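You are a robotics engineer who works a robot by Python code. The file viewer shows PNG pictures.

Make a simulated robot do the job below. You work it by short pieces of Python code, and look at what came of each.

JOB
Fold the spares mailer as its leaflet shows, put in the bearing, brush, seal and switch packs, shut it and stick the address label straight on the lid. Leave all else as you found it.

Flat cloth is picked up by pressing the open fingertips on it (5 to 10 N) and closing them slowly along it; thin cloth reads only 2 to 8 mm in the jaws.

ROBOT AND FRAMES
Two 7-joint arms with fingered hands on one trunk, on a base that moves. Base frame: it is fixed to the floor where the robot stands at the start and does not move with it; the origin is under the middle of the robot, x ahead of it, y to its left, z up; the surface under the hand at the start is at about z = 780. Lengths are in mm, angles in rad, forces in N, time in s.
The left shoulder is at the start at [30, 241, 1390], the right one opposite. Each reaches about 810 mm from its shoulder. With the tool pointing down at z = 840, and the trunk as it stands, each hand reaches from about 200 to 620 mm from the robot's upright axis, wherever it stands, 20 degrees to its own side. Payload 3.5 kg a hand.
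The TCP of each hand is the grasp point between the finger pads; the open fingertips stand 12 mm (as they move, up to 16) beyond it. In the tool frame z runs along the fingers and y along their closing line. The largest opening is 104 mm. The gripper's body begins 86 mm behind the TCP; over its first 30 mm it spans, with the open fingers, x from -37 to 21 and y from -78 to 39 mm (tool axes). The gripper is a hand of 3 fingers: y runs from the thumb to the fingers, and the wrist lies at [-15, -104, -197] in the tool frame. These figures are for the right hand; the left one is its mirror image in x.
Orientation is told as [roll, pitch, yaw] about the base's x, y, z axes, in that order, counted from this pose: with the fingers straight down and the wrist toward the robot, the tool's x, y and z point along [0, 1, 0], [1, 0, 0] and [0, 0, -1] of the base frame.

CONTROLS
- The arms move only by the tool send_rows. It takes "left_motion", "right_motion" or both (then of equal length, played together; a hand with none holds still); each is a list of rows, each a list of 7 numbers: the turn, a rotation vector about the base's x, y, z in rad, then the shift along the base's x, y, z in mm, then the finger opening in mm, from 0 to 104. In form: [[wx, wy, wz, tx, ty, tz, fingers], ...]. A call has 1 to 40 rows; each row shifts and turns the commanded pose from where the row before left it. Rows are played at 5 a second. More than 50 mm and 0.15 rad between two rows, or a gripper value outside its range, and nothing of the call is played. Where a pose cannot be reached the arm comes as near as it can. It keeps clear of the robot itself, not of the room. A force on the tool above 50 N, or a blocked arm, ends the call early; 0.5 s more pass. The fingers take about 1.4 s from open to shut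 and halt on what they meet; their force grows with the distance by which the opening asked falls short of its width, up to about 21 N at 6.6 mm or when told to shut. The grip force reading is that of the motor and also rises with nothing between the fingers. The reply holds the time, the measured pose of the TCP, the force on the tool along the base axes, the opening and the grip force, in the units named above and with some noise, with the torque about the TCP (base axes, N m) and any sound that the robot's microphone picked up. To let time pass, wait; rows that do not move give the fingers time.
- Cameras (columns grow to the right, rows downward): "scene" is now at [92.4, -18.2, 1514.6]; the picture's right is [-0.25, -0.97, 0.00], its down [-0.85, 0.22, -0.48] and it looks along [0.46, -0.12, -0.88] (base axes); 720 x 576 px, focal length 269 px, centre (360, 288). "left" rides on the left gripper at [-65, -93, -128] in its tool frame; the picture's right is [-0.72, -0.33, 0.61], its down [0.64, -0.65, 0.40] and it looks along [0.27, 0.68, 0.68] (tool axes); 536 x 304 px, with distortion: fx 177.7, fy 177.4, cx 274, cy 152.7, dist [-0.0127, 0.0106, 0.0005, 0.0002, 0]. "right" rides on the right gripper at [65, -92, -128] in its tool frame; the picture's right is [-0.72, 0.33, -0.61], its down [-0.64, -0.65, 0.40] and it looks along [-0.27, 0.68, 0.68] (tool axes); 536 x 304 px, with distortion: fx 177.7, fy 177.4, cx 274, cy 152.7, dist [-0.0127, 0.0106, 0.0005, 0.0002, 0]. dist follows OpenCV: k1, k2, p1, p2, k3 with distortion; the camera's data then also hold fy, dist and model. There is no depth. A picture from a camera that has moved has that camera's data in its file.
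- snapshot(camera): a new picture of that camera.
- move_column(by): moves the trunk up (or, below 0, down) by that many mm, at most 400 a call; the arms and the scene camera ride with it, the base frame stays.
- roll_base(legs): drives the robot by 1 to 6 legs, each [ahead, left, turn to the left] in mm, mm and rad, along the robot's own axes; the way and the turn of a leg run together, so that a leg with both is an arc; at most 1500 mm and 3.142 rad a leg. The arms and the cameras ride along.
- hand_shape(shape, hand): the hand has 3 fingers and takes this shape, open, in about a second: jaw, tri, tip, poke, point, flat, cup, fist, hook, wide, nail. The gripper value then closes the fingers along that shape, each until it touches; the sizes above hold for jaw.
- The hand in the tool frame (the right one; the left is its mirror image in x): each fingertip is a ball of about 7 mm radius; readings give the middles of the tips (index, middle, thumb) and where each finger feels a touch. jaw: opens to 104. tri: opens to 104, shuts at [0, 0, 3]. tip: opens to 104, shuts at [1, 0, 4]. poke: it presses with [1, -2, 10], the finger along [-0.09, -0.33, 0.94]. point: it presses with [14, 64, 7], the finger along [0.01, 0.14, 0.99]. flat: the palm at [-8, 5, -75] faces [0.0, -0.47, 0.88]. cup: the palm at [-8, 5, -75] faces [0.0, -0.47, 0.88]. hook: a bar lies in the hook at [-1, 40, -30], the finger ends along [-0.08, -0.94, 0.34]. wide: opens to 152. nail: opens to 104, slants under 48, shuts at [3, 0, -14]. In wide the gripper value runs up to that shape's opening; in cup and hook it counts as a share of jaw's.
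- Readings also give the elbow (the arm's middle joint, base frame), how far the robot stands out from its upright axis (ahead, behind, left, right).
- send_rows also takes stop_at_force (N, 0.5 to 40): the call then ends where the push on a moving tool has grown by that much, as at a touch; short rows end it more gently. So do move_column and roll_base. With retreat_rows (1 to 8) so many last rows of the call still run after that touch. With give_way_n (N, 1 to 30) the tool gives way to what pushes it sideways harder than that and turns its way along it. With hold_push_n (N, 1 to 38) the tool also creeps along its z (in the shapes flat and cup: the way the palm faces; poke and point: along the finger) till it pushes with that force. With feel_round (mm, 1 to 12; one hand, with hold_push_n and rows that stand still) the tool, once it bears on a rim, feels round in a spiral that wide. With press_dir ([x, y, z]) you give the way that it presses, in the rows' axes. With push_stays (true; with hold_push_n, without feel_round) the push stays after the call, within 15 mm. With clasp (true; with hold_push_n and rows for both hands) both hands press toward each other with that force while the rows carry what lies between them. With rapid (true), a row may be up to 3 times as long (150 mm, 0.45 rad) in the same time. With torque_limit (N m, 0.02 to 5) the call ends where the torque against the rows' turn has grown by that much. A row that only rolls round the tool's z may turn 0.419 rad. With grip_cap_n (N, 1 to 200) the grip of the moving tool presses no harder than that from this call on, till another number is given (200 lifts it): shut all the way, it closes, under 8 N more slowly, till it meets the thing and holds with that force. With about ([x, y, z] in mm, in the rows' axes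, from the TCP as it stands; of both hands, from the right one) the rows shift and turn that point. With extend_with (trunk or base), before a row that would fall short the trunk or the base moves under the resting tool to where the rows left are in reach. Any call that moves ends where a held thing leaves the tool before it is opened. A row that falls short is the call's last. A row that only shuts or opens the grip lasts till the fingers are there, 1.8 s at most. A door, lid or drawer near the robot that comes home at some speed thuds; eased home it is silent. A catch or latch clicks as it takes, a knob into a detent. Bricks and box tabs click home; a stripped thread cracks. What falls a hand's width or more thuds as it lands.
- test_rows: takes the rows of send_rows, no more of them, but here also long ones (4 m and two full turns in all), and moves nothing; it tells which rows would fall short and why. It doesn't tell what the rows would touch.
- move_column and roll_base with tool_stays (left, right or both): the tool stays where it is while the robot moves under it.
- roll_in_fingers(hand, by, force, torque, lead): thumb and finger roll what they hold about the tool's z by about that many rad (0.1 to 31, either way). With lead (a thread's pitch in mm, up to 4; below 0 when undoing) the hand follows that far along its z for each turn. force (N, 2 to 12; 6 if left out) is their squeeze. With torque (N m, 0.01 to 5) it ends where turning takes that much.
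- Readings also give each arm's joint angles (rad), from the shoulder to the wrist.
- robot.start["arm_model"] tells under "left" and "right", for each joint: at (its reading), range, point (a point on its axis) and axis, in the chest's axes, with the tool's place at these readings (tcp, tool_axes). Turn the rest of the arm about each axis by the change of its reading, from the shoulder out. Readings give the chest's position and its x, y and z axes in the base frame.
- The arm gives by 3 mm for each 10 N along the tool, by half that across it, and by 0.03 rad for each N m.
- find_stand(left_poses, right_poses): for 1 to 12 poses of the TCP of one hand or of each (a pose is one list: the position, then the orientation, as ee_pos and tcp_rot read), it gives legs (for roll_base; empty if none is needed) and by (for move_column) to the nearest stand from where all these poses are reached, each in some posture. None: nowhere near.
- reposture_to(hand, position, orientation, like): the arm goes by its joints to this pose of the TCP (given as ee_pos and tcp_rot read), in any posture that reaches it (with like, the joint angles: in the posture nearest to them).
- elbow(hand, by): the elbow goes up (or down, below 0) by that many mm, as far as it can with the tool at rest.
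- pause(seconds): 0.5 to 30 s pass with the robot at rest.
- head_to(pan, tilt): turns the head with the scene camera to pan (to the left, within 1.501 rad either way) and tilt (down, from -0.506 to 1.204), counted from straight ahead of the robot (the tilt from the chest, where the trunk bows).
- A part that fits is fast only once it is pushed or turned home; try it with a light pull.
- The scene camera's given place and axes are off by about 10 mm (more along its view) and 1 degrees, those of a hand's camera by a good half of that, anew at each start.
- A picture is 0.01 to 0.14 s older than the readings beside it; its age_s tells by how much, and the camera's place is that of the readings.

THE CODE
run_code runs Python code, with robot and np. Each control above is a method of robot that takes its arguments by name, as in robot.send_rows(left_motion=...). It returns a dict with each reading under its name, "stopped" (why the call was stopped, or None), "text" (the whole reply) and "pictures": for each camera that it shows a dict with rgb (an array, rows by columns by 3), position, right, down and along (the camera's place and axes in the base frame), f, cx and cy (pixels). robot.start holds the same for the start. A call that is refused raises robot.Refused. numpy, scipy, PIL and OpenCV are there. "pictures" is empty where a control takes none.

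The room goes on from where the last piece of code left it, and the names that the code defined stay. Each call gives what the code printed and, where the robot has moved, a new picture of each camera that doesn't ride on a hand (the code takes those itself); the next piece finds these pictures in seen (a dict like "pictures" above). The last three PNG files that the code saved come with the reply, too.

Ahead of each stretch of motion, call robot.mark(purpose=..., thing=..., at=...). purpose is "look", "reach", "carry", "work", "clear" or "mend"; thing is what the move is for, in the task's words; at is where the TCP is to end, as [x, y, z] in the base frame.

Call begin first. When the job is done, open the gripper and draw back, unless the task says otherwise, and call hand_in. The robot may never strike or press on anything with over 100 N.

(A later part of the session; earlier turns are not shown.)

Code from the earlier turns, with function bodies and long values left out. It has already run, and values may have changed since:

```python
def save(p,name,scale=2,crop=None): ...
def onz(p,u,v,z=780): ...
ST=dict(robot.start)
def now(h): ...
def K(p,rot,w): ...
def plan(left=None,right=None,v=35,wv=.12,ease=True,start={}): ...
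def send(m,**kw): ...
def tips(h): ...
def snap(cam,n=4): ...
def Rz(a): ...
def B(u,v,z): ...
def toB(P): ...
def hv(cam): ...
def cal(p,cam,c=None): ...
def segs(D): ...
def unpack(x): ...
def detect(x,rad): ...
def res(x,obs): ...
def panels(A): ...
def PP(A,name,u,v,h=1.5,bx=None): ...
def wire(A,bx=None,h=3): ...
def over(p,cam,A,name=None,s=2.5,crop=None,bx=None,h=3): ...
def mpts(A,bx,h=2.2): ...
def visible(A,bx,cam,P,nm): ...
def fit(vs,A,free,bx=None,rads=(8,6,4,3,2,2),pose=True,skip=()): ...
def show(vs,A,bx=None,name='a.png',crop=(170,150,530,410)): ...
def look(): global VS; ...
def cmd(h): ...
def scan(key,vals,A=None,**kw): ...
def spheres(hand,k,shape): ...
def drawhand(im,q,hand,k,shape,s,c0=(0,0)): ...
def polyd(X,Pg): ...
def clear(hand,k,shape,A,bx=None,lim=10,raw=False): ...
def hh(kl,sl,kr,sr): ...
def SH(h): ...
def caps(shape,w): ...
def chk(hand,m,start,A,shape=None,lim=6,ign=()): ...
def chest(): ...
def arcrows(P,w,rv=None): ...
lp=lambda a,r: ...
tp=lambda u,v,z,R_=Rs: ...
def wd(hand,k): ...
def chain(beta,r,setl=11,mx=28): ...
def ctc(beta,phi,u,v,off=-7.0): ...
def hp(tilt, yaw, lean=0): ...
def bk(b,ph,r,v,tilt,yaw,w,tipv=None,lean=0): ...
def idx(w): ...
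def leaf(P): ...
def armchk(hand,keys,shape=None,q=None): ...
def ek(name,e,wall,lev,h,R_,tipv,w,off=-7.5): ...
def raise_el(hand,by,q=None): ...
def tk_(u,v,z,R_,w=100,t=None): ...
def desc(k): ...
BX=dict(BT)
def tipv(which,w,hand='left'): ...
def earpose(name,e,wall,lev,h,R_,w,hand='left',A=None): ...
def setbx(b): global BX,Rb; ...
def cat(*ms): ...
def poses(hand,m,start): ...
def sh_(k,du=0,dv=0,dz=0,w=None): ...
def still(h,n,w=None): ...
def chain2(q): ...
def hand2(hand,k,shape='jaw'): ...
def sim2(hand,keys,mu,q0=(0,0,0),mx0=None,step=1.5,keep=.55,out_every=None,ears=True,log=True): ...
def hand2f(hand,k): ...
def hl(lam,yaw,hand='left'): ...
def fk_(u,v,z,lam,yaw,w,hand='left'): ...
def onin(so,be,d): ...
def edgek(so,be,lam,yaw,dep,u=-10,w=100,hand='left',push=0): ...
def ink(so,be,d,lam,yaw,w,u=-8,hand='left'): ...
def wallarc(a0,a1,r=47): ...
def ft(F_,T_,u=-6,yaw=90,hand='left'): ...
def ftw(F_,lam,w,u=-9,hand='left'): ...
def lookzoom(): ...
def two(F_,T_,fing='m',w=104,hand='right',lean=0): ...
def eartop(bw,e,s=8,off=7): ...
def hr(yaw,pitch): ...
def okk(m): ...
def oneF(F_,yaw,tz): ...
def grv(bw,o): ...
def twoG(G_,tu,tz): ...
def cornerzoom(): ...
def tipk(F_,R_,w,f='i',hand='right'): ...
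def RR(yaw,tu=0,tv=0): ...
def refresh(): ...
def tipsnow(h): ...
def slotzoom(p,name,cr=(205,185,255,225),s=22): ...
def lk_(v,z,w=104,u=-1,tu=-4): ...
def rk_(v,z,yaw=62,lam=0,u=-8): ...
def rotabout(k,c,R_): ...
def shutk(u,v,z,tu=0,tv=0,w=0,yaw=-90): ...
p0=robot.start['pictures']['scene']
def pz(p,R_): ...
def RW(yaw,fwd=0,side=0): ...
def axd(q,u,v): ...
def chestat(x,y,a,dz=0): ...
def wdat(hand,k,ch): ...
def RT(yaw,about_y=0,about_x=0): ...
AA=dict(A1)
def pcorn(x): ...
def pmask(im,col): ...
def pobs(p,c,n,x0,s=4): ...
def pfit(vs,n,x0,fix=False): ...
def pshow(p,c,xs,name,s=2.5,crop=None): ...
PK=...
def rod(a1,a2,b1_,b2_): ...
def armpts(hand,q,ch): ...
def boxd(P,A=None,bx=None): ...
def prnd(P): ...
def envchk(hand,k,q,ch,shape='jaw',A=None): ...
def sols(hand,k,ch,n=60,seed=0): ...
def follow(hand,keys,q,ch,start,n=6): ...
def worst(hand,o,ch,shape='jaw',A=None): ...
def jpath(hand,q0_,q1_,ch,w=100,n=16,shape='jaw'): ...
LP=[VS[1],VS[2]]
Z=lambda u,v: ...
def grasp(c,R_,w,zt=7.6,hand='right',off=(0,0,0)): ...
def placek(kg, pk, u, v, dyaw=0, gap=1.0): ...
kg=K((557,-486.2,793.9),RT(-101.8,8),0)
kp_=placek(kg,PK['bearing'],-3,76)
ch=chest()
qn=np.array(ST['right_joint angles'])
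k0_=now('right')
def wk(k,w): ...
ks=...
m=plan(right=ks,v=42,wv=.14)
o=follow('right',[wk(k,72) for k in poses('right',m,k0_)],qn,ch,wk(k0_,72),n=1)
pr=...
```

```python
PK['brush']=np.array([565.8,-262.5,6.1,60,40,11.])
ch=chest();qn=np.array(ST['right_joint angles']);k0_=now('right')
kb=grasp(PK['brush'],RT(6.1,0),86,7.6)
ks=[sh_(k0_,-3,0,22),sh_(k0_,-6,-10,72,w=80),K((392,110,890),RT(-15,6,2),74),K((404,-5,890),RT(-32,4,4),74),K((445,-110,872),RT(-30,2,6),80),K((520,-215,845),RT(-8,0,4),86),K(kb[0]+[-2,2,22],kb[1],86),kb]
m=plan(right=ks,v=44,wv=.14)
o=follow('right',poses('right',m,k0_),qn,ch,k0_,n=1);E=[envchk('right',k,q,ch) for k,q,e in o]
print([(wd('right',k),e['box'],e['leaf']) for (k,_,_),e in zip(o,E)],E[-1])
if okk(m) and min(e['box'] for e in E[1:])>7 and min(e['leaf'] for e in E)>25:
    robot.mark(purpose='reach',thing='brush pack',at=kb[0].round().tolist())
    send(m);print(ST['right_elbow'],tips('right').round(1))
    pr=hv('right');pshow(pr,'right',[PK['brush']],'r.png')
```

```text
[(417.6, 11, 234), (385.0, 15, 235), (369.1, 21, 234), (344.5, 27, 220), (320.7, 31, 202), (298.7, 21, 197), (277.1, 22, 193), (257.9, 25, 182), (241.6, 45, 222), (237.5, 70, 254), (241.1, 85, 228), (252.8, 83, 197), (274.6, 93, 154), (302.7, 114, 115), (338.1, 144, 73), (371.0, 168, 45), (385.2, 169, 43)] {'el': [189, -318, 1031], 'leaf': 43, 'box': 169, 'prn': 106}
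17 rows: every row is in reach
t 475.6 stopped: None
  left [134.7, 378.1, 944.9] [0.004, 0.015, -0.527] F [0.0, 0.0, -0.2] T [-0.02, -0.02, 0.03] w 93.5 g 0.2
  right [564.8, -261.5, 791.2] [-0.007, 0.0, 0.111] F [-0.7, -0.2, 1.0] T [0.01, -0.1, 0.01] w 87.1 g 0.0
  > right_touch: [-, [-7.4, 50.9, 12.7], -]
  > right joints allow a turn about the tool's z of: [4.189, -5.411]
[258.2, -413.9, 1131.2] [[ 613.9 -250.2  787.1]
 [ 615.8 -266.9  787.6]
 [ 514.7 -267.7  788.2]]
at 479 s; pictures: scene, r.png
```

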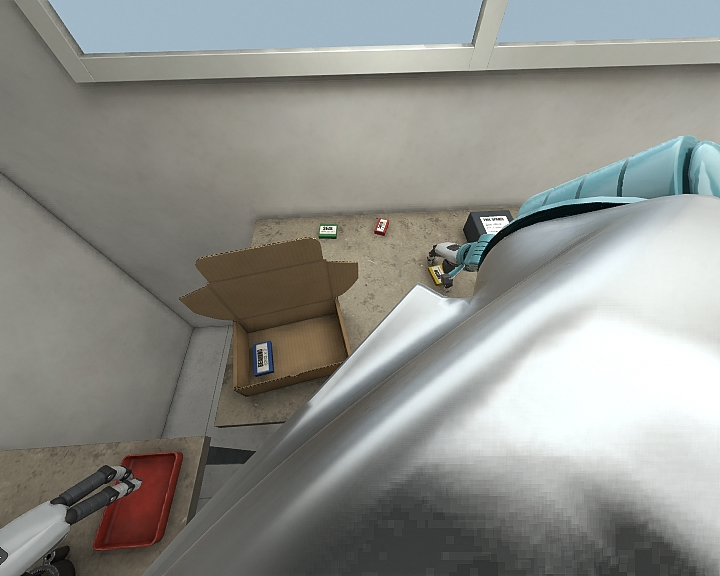

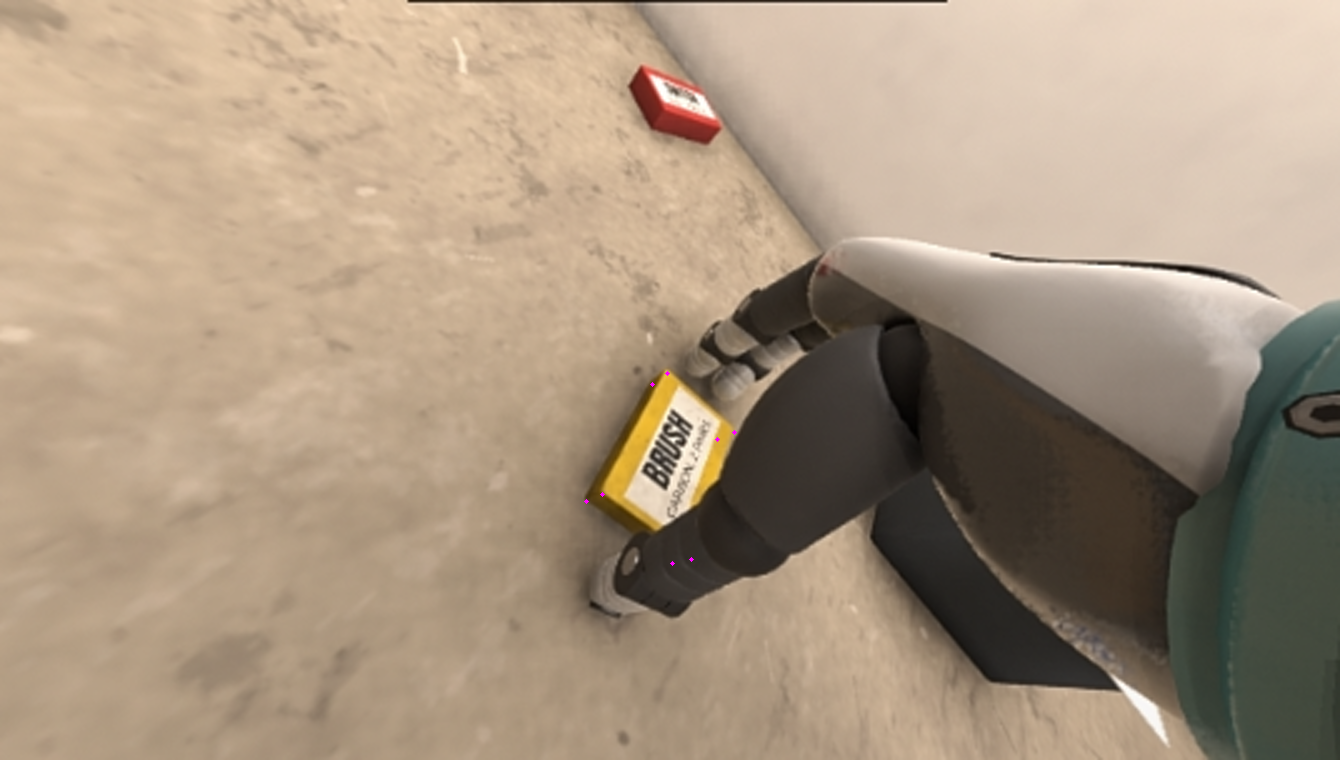

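```python
ch=chest();qn=np.array(ST['right_joint angles']);print(envchk('right',now('right'),qn,ch))
robot.mark(purpose='reach',thing='brush pack',at=kb[0].round().tolist())
send({'right_motion':[[0,0,0,0,0,0,0]]},grip_cap_n=12)
kg=wk(now('right'),0);print(tips('right').round(1))
def carry(ks,name,wq,minb=7,v=44,shape='jaw'):
    ch=chest();qn=np.array(ST['right_joint angles']);k0_=now('right')
    m=plan(right=ks,v=v,wv=.14)
    o=follow('right',[wk(k,wq or k[2]) for k in poses('right',m,k0_)],qn,ch,wk(k0_,wq or k0_[2]),n=1);E=[envchk('right',k,q,ch,shape) for k,q,e in o]
    print([(round(wd('right',k)),e['box'],e['leaf']) for (k,_,_),e in zip(o,E)],E[-1])
    return m,okk(m) and min(e['box'] for e in E[1:-1])>minb and min(e['leaf'] for e in E)>10
if 48<ST['right_width']<66:
    kp_=placek(kg,PK['brush'],-3,27)
    ks=[K(kg[0]+[-3,6,24],kg[1],0),K((520,-205,848),RT(-8,0,4),0),K((450,-110,872),RT(-30,2,6),0),K((408,-5,888),RT(-32,2,4),0),K((398,95,888),RT(-12,1,2),0),sh_(kp_,-2,-8,64),sh_(kp_,-1,0,18),kp_]
    m,ok=carry(ks,'brush',58)
    if ok:
        robot.mark(purpose='carry',thing='brush pack',at=ks[-1][0].round().tolist());send(m)
        robot.mark(purpose='clear',thing='brush pack',at=ks[-1][0].round().tolist())
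        send({'right_motion':[[0,0,0,0,0,0,76]]});print(ST['right_elbow'])
        pr=hv('right');save(pr,'r.png',2.5)
```

```text
{'el': [258, -416, 1131], 'leaf': 14, 'box': 169, 'prn': 106}
t 481.1 stopped: None
  left [134.8, 378.1, 944.9] [0.004, 0.015, -0.527] F [-0.4, 0.6, 0.9] T [-0.02, -0.02, -0.03] w 93.5 g 0.0
  right [564.3, -261.3, 791.5] [-0.007, 0.0, 0.109] F [-0.3, 1.2, 2.0] T [0.0, -0.06, -0.01] w 59.6 g 5.5
  > left_mean force: [0.11, -0.13, -0.14]
  > right_mean force: [0.55, 0.32, 1.48]
  > right_touch: [[7.5, 33.1, 8.6], [-6.8, 35.1, 12.1], [0.0, -31.0, 3.0]]
  > right joints allow a turn about the tool's z of: [4.189, -5.411]
[[ 597.8 -251.2  787.5]
 [ 601.8 -268.4  787.9]
 [ 525.  -265.4  788.9]]
[(367, 165, 23), (332, 134, 51), (299, 104, 83), (272, 84, 110), (253, 78, 133), (245, 81, 144), (245, 58, 149), (255, 37, 162), (275, 22, 200), (294, 18, 207), (313, 30, 216), (333, 27, 225), (358, 22, 232), (377, 20, 230), (409, 17, 229), (421, 1, 228)] {'el': [243, -127, 980], 'leaf': 228, 'box': 1, 'prn': 407}
16 rows: every row is in reach
t 486.0 stopped: None
  left [134.9, 378.1, 945.0] [0.004, 0.015, -0.527] F [0.9, -0.5, -0.7] T [0.0, 0.01, -0.01] w 93.5 g 0.0
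  right [398.7, 173.0, 795.9] [-0.003, -0.005, 0.098] F [-0.5, -0.1, -1.1] T [-0.05, -0.01, 0.01] w 53.9 g 12.3
  > right_touch: [[5.7, 29.0, 3.8], [-11.6, 28.7, 4.6], [1.4, -30.8, 2.9]]
  > right joints allow a turn about the tool's z of: [0.175, -4.887]
t 487.6 stopped: None
  left [134.9, 378.1, 944.9] [0.004, 0.015, -0.527] F [-0.1, -0.3, 0.4] T [0.0, -0.01, 0.01] w 93.5 g 0.0
  right [398.8, 172.8, 796.2] [-0.003, -0.003, 0.098] F [0.6, 1.1, -0.6] T [0.01, 0.0, 0.0] w 74.9 g 0.0
  > left_mean force: [-0.12, 0.14, -0.13]
  > right_mean force: [0.13, 0.15, -0.3]
  > right joints allow a turn about the tool's z of: [0.175, -4.887]
[262.3, -129.4, 977.5]
at 491 s; pictures: scene, r.png
```

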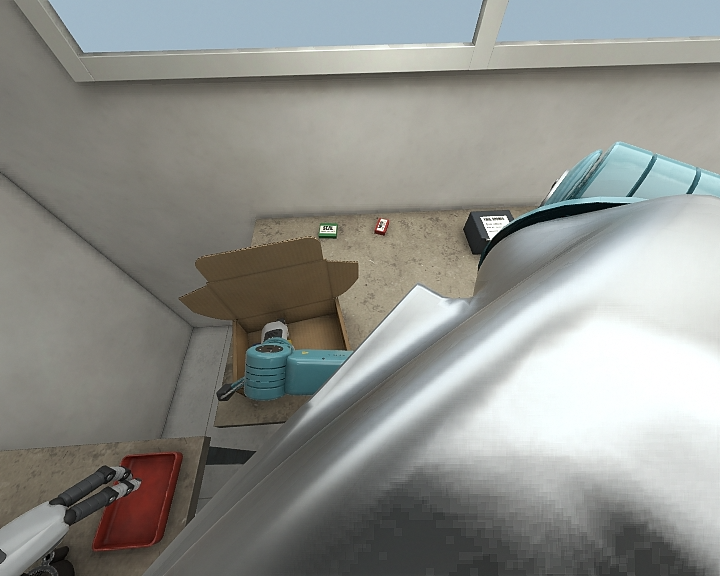

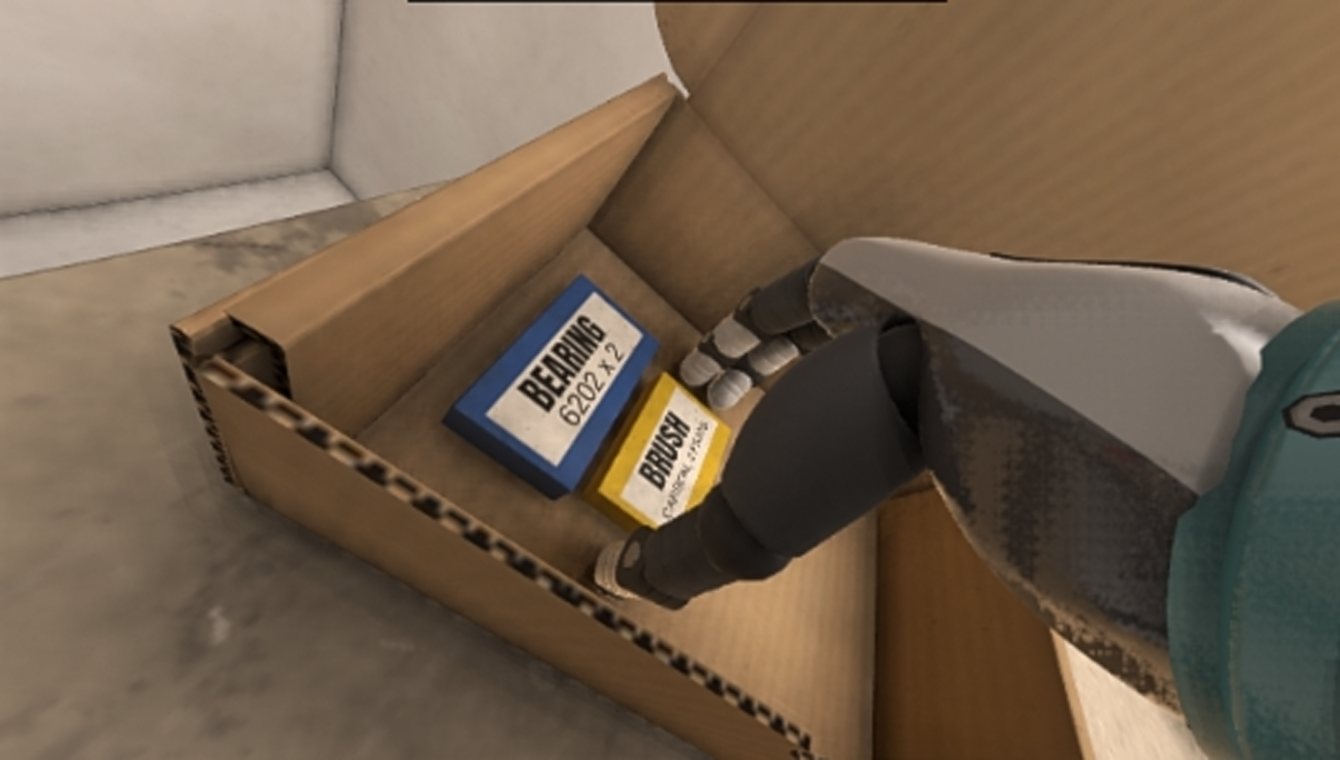

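```python
k0_=now('right')
kb=grasp(PK['seal'],RT(79.6,-14),82,7.8);print(wd('right',kb))
ks=[sh_(k0_,-2,0,22),sh_(k0_,-4,-10,74,w=70),K((396,85,890),RT(-12,1,2),70),K((404,-5,890),RT(-30,2,4),70),K((455,-120,872),RT(-22,0,6),76),K((580,-135,862),RT(22,-5,2),82),K((700,-60,850),RT(62,-12),82),K(kb[0]+[-25,-22,42],kb[1],82)]
m,ok=carry(ks,'seal',None,v=46)
if ok:
    robot.mark(purpose='reach',thing='seal pack',at=kb[0].round().tolist());send(m);print(ST['right_elbow'])
    pr=hv('right');pshow(pr,'right',[PK['seal'],PK['switch']],'r.png')
```

```text
577.9
[(404, 14, 222), (371, 17, 224), (353, 20, 223), (329, 25, 211), (307, 31, 198), (289, 19, 196), (271, 25, 194), (251, 33, 179), (236, 57, 212), (237, 82, 229), (245, 85, 208), (254, 82, 186), (265, 77, 164), (277, 72, 142), (292, 69, 121), (308, 68, 101), (325, 70, 82), (343, 73, 66), (362, 75, 52), (381, 76, 41), (402, 77, 30), (425, 82, 23), (451, 92, 31), (482, 106, 57), (518, 124, 103), (533, 127, 127)] {'el': [470, -213, 1084], 'leaf': 127, 'box': 127, 'prn': 267}
26 rows: every row is in reach
t 498.7 stopped: None
  left [135.0, 377.1, 943.9] [0.004, 0.015, -0.527] F [0.0, -0.8, 0.1] T [0.0, -0.05, 0.02] w 93.5 g 0.0
  right [763.8, 13.2, 834.7] [-0.24, 0.0, 1.389] F [-1.0, 0.1, 0.0] T [-0.01, 0.0, 0.0] w 81.9 g 0.0
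  > right joints allow a turn about the tool's z of: [2.793, -0.524]
[486.2, -224.7, 1105.1]
at 502 s; pictures: scene, r.png
```

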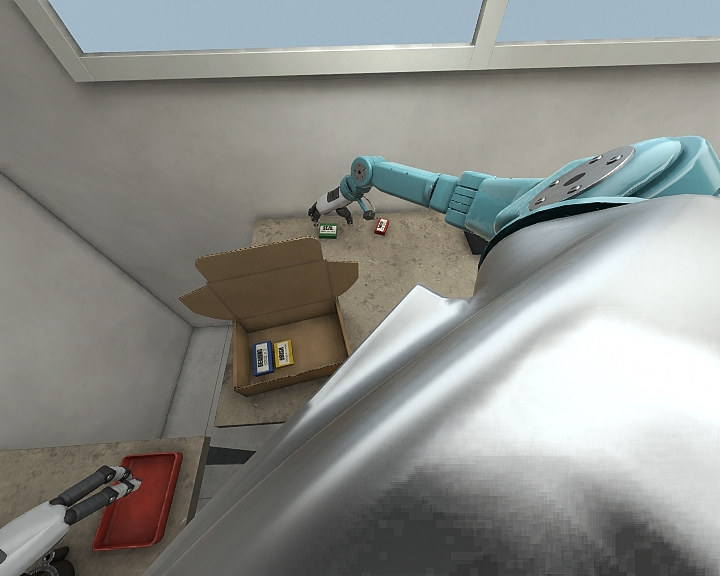

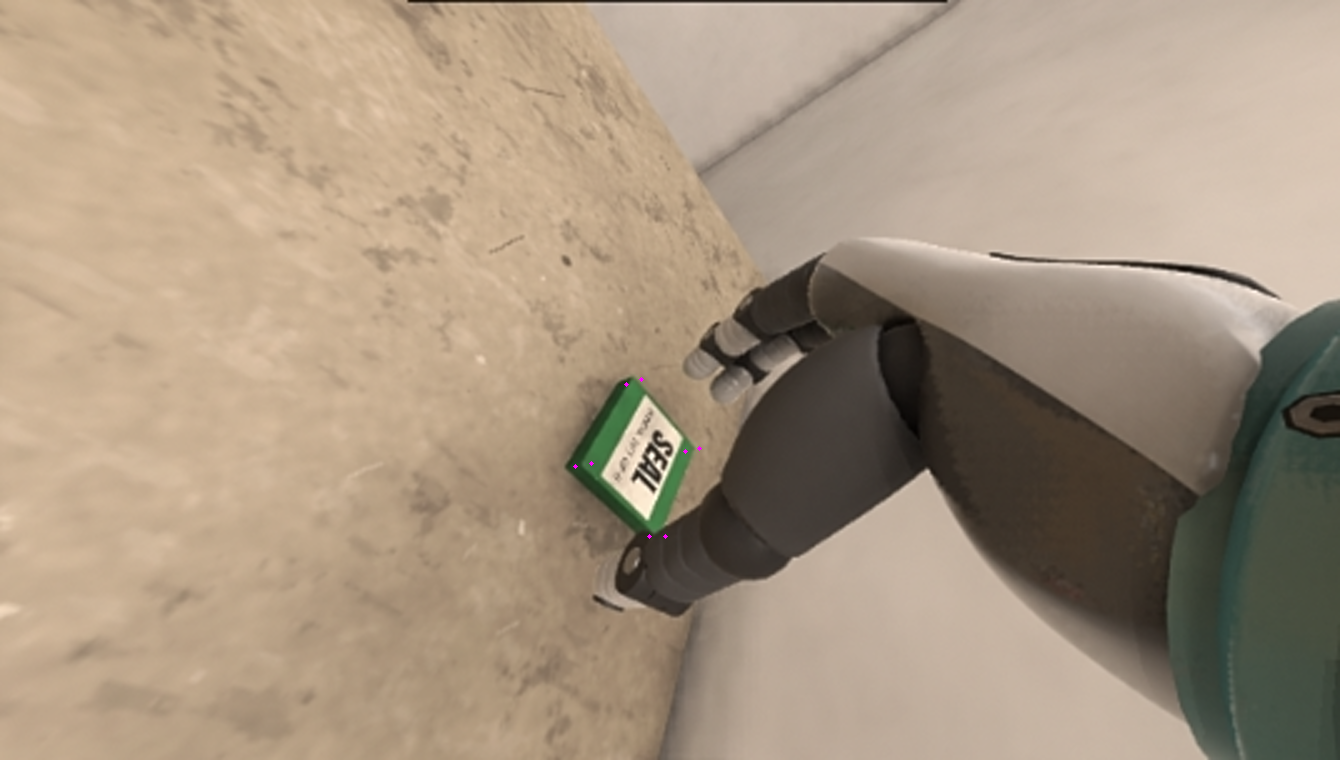

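```python
PK['seal']=pfit([(pr,'right'),(snap('scene'),'scene')],'seal',np.array([786,34,-100.4,55,55,12.]),fix=True)
qr=cal(pr,'right');C=np.array([onz(qr,u/2.5,v/2.5,793) for u,v in[(634,376),(695,446),(657,533),(583,462)]]);print(C.round(1),C.mean(0),onz(qr,565/2.5,466/2.5,781))
PK['seal'][:2]=C.mean(0)[:2]*.7+PK['seal'][:2]*.3
kb=grasp(PK['seal'],RT(PK['seal'][2]+180,-20),82,7.6);print(wd('right',kb),kb[0])
ks=[K(kb[0]+[-8,-4,22],kb[1],82),K(kb[0]+[-1,0,8],kb[1],82),kb]
m,ok=carry(ks,'seal',None,v=16)
if ok:
    robot.mark(purpose='reach',thing='seal pack',at=kb[0].round().tolist());send(m);print(tips('right').round(1))
    send({'right_motion':[[0,0,0,0,0,0,0]]},grip_cap_n=12);print(tips('right').round(1))
    pr=hv('right');pshow(pr,'right',[PK['seal']],'r.png')
```

```text
seal [785.8  33.  -99.9  55.   55.   11.2] 2 0.08
[[762.2  64.9 793. ]
 [816.8  56.  793. ]
 [805.1   1.8 793. ]
 [753.   11.2 793. ]] [784.29  33.46 793.  ] [752.83  10.88 781.  ]
559.6 [782.61  34.21 793.94]
[(536, 133, 128), (539, 122, 134), (546, 113, 145), (556, 104, 159), (560, 101, 164)] {'el': [481, -178, 1090], 'leaf': 164, 'box': 101, 'prn': 281}
5 rows: every row is in reach
t 508.8 stopped: None
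  left [134.9, 377.3, 943.9] [0.004, 0.015, -0.527] F [-0.1, 0.0, -0.2] T [0.0, 0.01, 0.03] w 93.5 g 0.1
  right [781.8, 36.0, 795.2] [-0.349, 0.008, 1.394] F [0.1, -0.6, 0.1] T [-0.01, -0.01, 0.03] w 81.9 g 0.1
  > right joints allow a turn about the tool's z of: [0.175, -0.349]
[[785.3  84.3 788.4]
 [801.1  80.4 794.1]
 [774.5 -12.7 793.3]]
t 511.1 stopped: None
  left [134.9, 377.3, 943.8] [0.004, 0.015, -0.527] F [-0.5, 0.0, -0.1] T [0.0, 0.0, -0.01] w 93.5 g 0.2
  right [781.7, 36.1, 795.4] [-0.35, 0.004, 1.394] F [0.5, -0.2, 0.0] T [-0.02, -0.04, 0.02] w 49.3 g 12.1
  > left_mean force: [0.0, 0.0, -0.02]
  > right_mean force: [0.19, -0.18, 0.1]
  > right_touch: [[5.7, 26.2, 3.9], [-9.1, 25.7, 6.1], [0.4, -28.6, 3.6]]
  > right joints allow a turn about the tool's z of: [0.175, -0.349]
[[782.6  67.6 790.6]
 [799.   64.3 795.2]
 [777.2   2.9 792.8]]
at 514 s; pictures: scene, r.png
```

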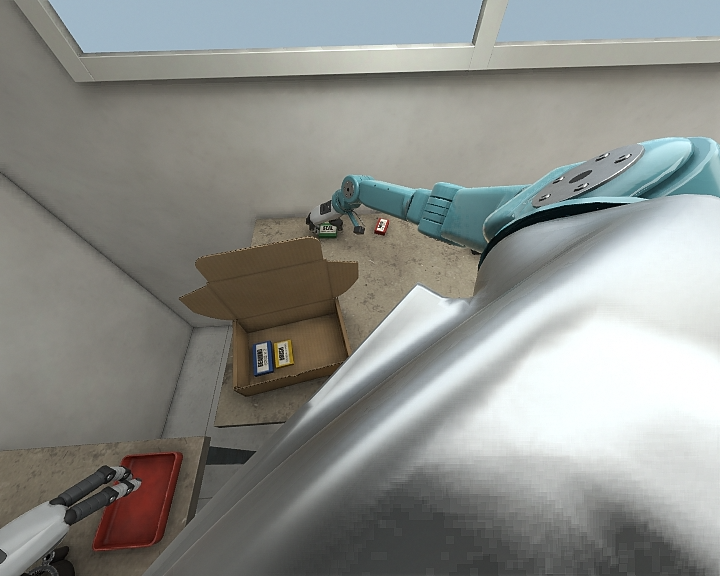

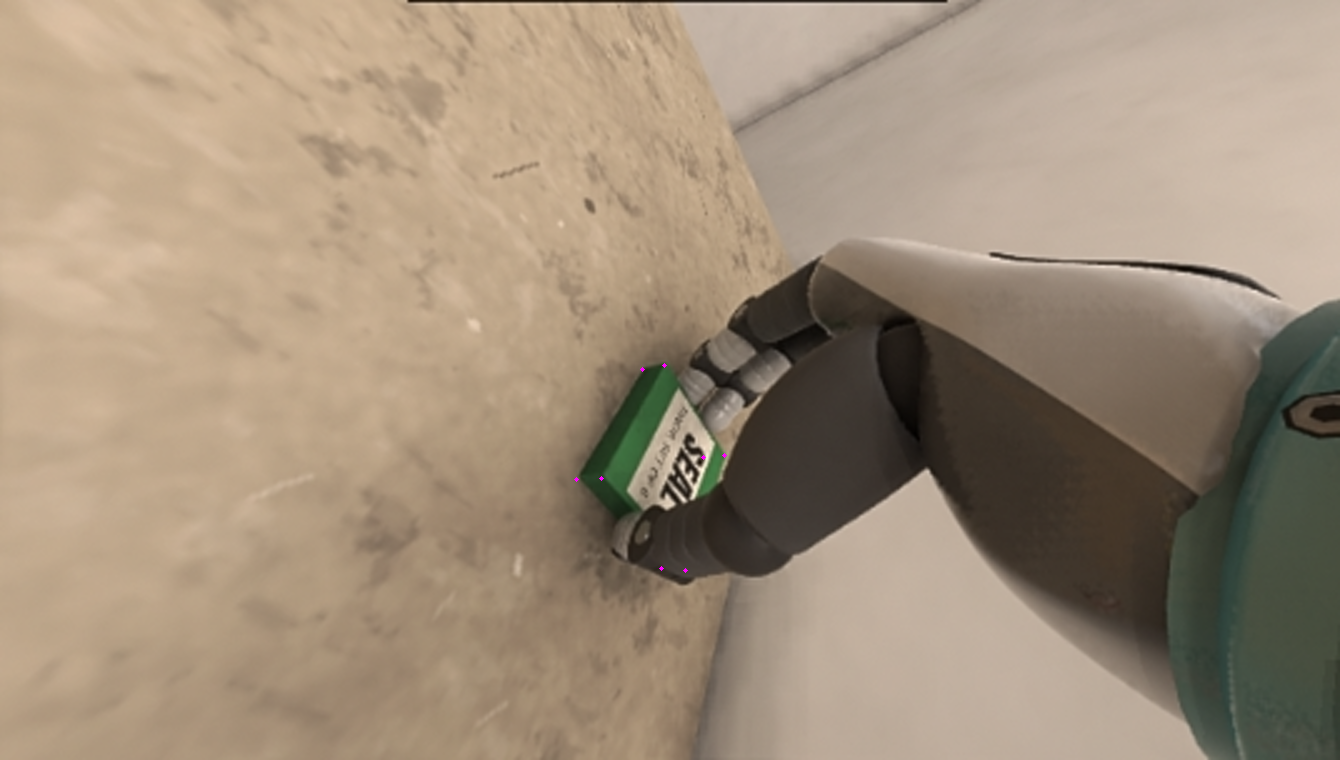

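```python
kg=wk(now('right'),0)
pk=PK['seal'].copy();pk[2]+=180;pk[1]+=1.5
kp_=placek(kg,pk,-2,-28,gap=1.5);print(desc(kp_),clear('right',wk(kp_,70),'jaw',AA,lim=15))
ks=[K(kg[0]+[-8,-5,22],kg[1],0),K((745,0,835),RT(76,-20),0)]
m,ok=carry(ks,'seal',50,v=20)
if ok:
    robot.mark(purpose='carry',thing='seal pack',at=kp_[0].round().tolist());send(m)
    pr=hv('right');save(pr,'r.png',2.5)
    if 45<ST['right_width']<55:
        ks=[K((690,-65,852),RT(58,-18),0),K((580,-130,864),RT(20,-14,2),0),K((455,-115,874),RT(-22,-12,6),0),K((406,-5,890),RT(-26,-16,4),0),K((402,70,886),RT(-8,-19,2),0),sh_(kp_,0,-4,64),sh_(kp_,0,0,18),kp_]
        m,ok=carry(ks,'seal',50)
        if ok:
            send(m)
            robot.mark(purpose='clear',thing='seal pack',at=ks[-1][0].round().tolist())
            send({'right_motion':[[0,0,0,0,0,0,72]]});print(ST['right_elbow'])
            pr=hv('right');save(pr,'r2.png',2.5)
```

```text
([-1.3, -24.8, 18.9], [-20.0, 0.0, -0.0], 0.0) {'base': (3.5, [6, 42, 3]), 'bw': (11.5, [-13, 57, -37]), 'table': (6.5, [6, 42, 3])}
[(550, 107, 152), (536, 117, 133), (521, 116, 113), (504, 107, 92), (497, 104, 84)] {'el': [467, -266, 1105], 'leaf': 84, 'box': 104, 'prn': 255}
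5 rows: every row is in reach
t 518.3 stopped: None
  left [134.9, 377.3, 943.8] [0.004, 0.015, -0.527] F [-0.3, -0.3, -0.4] T [0.02, -0.05, 0.01] w 93.5 g 0.2
  right [744.7, -1.7, 835.7] [-0.354, -0.007, 1.331] F [-0.2, 0.3, -0.1] T [0.02, -0.02, 0.02] w 47.3 g 11.9
  > right_touch: [[6.2, 26.2, 3.3], [-9.8, 26.4, 10.0], [-1.1, -28.9, 2.6]]
  > right joints allow a turn about the tool's z of: [3.142, -1.222]
[(478, 94, 65), (448, 80, 46), (421, 68, 37), (397, 59, 33), (376, 55, 33), (356, 53, 34), (338, 52, 37), (322, 49, 42), (308, 48, 50), (295, 51, 57), (284, 57, 64), (275, 61, 72), (269, 61, 82), (264, 63, 150), (262, 54, 162), (276, 29, 234), (303, 29, 283), (324, 22, 291), (342, 19, 294), (358, 25, 296), (378, 19, 297), (392, 16, 290), (421, 16, 284), (431, 3, 282)] {'el': [187, -94, 988], 'leaf': 282, 'box': 3, 'prn': 472}
24 rows: every row is in reach
t 529.6 stopped: None
  left [133.0, 376.9, 944.4] [0.004, 0.015, -0.527] F [-0.4, 0.0, 0.2] T [0.01, -0.01, -0.01] w 93.5 g 0.1
  right [404.6, 121.0, 801.0] [-0.353, 0.003, 0.095] F [-1.3, 0.3, 9.6] T [-0.06, -0.24, -0.01] w 46.9 g 11.6
  > right_touch: [[4.9, 25.6, 3.8], [-8.3, 25.6, 10.1], [0.1, -30.0, 3.0]]
  > right joints allow a turn about the tool's z of: [1.222, -1.571]
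t 532.5 stopped: None
  left [134.7, 378.2, 944.7] [0.004, 0.015, -0.527] F [0.1, 0.6, 0.4] T [-0.02, -0.01, 0.02] w 93.5 g 0.0
  right [403.2, 121.3, 800.0] [-0.356, -0.001, 0.095] F [-0.3, -0.9, 0.5] T [0.0, -0.01, 0.01] w 72.1 g 0.1
  > left_mean force: [-0.19, -0.35, 0.08]
  > right_mean force: [-0.19, -0.12, 0.44]
  > right joints allow a turn about the tool's z of: [1.222, -1.745]
[467.2, 2.4, 1142.8]
at 536 s; pictures: scene, r.png, r2.png
```

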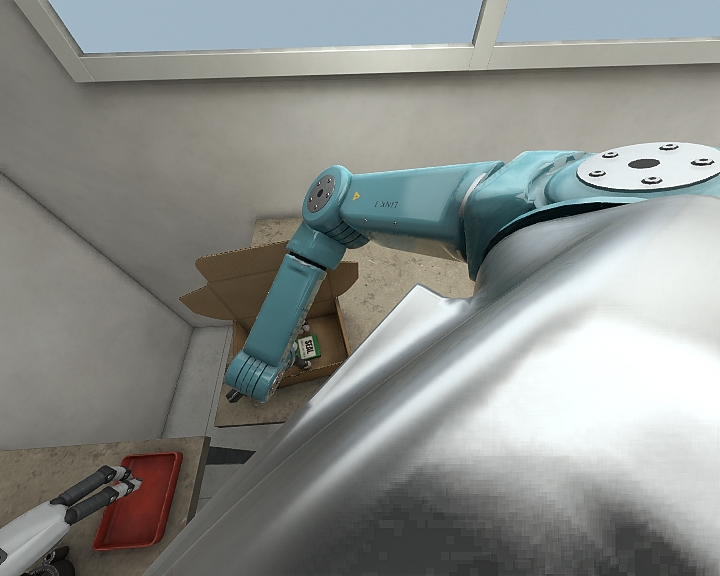

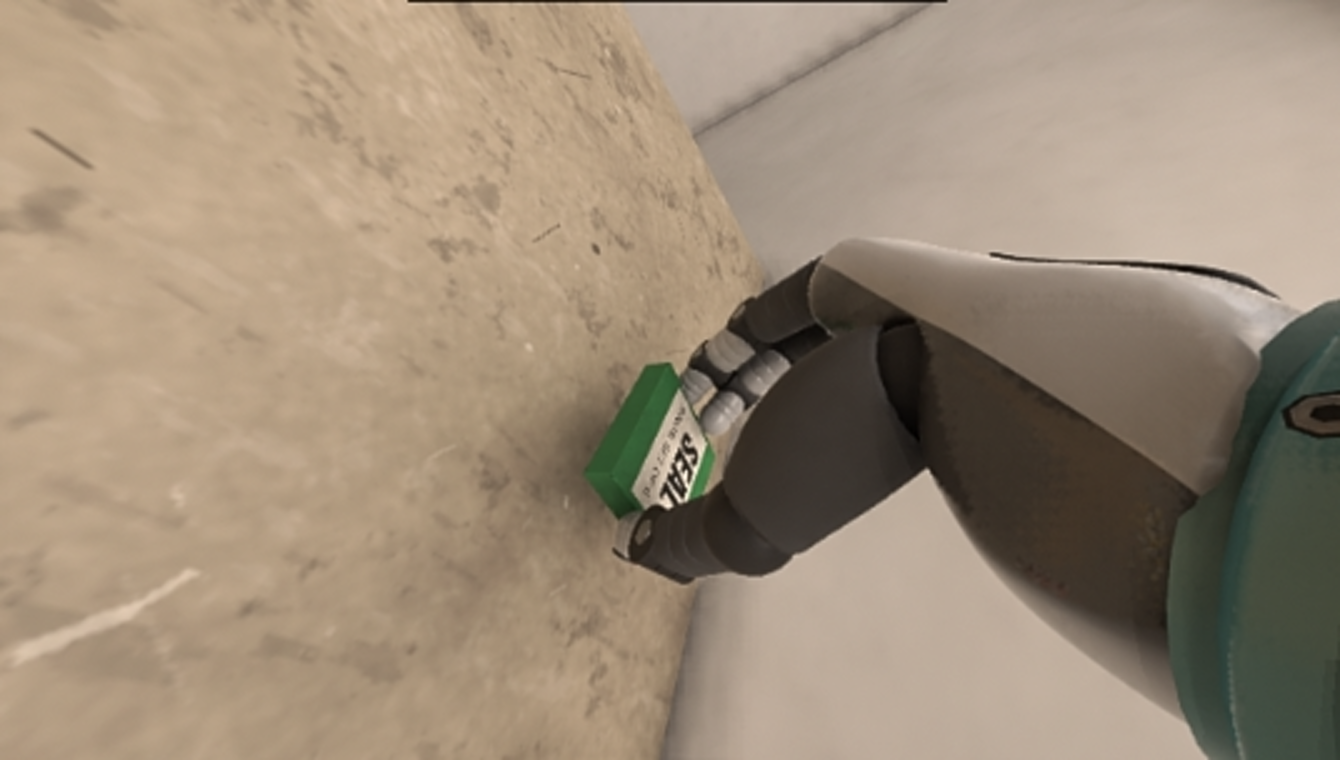

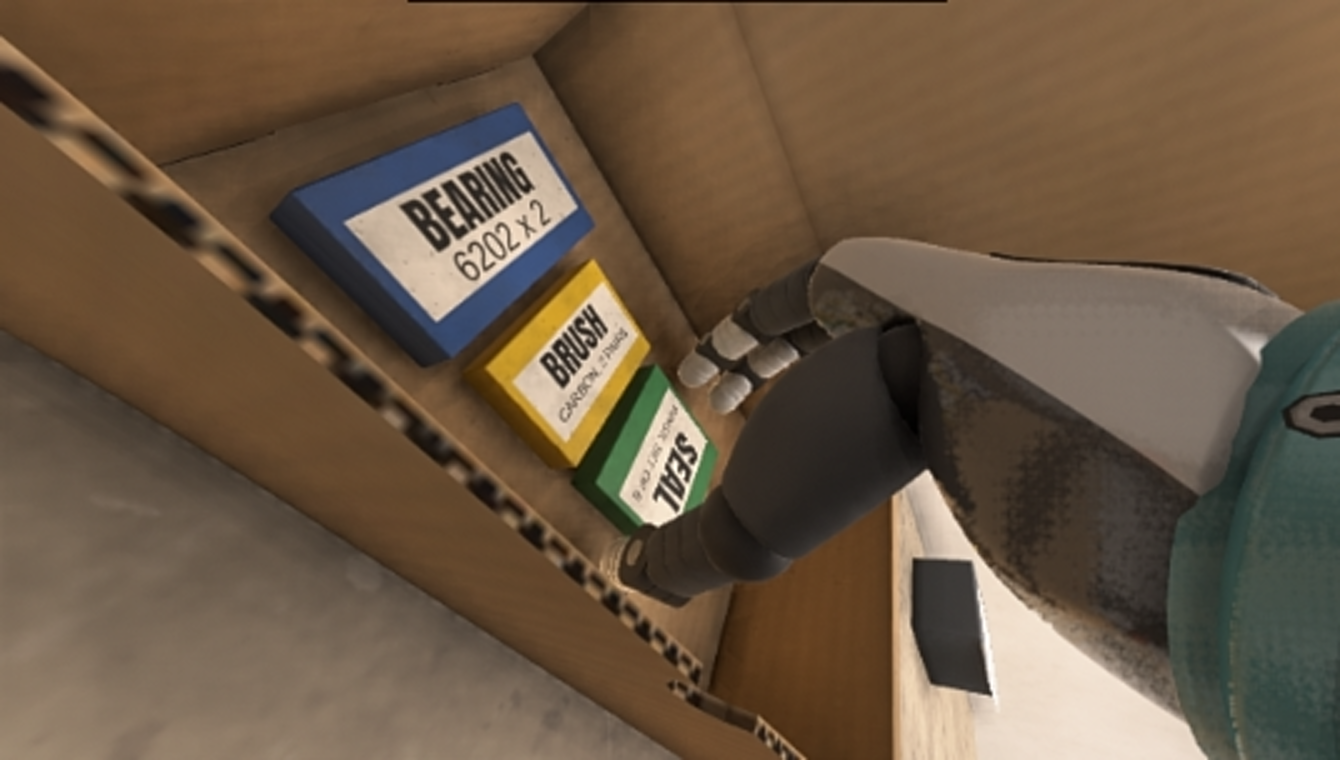

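```python
sc=snap('scene');q=cal(sc,'scene');save(sc,'z.png',10,(340,195,440,260))
PK['switch']=pfit([(sc,'scene'),LP[1],(p0,'scene')],'switch',np.array([777,-138,-26.5,54,32,16.]),fix=True)
qa=cal(LP[0][0],'right');print('wall base',[onz(qa,u/2.5,v/2.5,781).round(0) for u,v in[(0,226),(200,212),(400,198),(790,170)]])
A1,b1=fit([(sc,'scene'),(pr,'right')],AA,['lid'],rads=(4,3,2))
print(ST['right_joint angles'],envchk('right',now('right'),np.array(ST['right_joint angles']),chest()))
```

```text
switch [ 772.7 -139.4  -27.    54.    32.    16. ] 2 0.15
wall base [array([ 844., -190.,  781.]), array([ 840., -256.,  781.]), array([ 830., -364.,  781.]), array([ 770., -971.,  781.])]
fit [402.73 144.68 781.  ] 0.0964 {'lid': 0.7} [296, 157] 0.76
[1.218, 0.15, -2.128, 1.669, 0.799, -1.754, 2.311] {'el': [467, 3, 1141], 'leaf': 302, 'box': 4, 'prn': 457}
at 540 s; pictures: z.png
```

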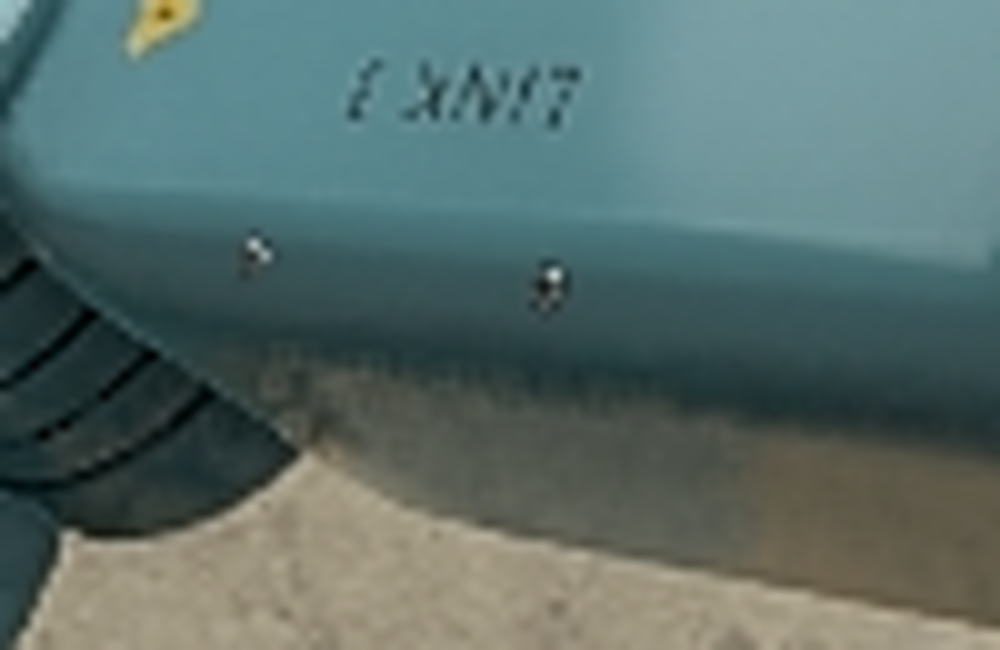

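```python
PK['switch'][:2]=[775,-138.7]
k0_=now('right')
kb=grasp(PK['switch'],RT(-26.8,0),72,8.5);print(wd('right',kb))
ks=[sh_(k0_,-1,0,22),sh_(k0_,-3,-6,74,w=68),K((404,50,892),RT(-12,-14,2),68),K((412,-20,890),RT(-28,-10,5),68),K((470,-115,872),RT(-28,-5,6),72),K((620,-135,852),RT(-27,0,2),72),K(kb[0]+[-32,4,42],kb[1],72)]
m,ok=carry(ks,'switch',None,v=46)
```

```text
519.9
[(418, 15, 304), (387, 17, 306), (370, 19, 301), (345, 21, 290), (323, 22, 274), (305, 25, 255), (287, 25, 232), (265, 32, 205), (256, 59, 175), (266, 49, 162), (287, 22, 157), (316, 4, 156), (349, 28, 158), (383, 64, 165), (419, 88, 175), (456, 114, 182), (471, 125, 186)] {'el': [525, -262, 1228], 'leaf': 186, 'box': 125, 'prn': 228}
17 rows: every row is in reach
at 542 s; pictures: scene
```

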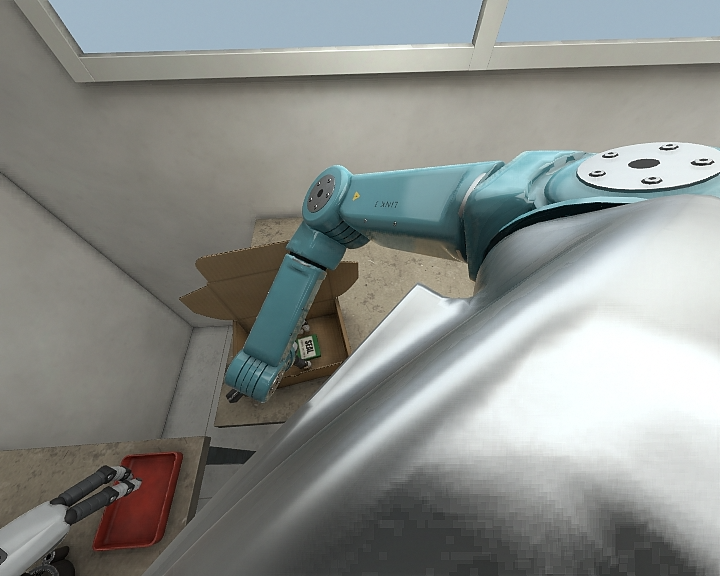

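```python
ks=[sh_(k0_,-1,0,22),sh_(k0_,-3,-6,74,w=68),K((404,50,892),RT(-12,-14,2),68),K((412,-25,890),RT(-26,-10,5),68),K((475,-135,872),RT(-22,-2,6),72),K((610,-175,856),RT(-22,3,2),72),K(kb[0]+[-32,-4,42],kb[1],72)]
m,ok=carry(ks,'switch',None,v=46,minb=14)
if ok:
    robot.mark(purpose='reach',thing='switch pack',at=kb[0].round().tolist());send(m);print(ST['right_elbow'])
    pr=hv('right');sc=snap('scene');x=pfit([(pr,'right')],'switch',PK['switch'],fix=True);pshow(pr,'right',[x],'r.png')
```

```text
[(418, 15, 304), (386, 17, 306), (369, 19, 301), (345, 21, 289), (321, 21, 273), (297, 25, 250), (274, 28, 222), (250, 44, 191), (245, 75, 163), (256, 66, 143), (278, 46, 133), (308, 38, 128), (342, 51, 128), (377, 73, 142), (414, 105, 161), (454, 123, 183), (470, 129, 189)] {'el': [526, -263, 1234], 'leaf': 189, 'box': 129, 'prn': 221}
17 rows: every row is in reach
t 548.6 stopped: None
  left [134.7, 378.2, 944.7] [0.004, 0.015, -0.527] F [0.4, -0.2, 0.2] T [-0.01, -0.02, 0.01] w 93.5 g 0.1
  right [746.4, -142.5, 833.7] [0.008, 0.012, -0.467] F [0.8, 0.3, 0.5] T [0.03, -0.02, 0.01] w 72.0 g 0.1
  > right joints allow a turn about the tool's z of: [1.222, -1.92]
[518.5, -270.8, 1219.7]
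switch [ 775.8 -139.4  -26.1   56.8   33.6   16. ] 1 0.07
at 555 s; pictures: scene, r.png
```

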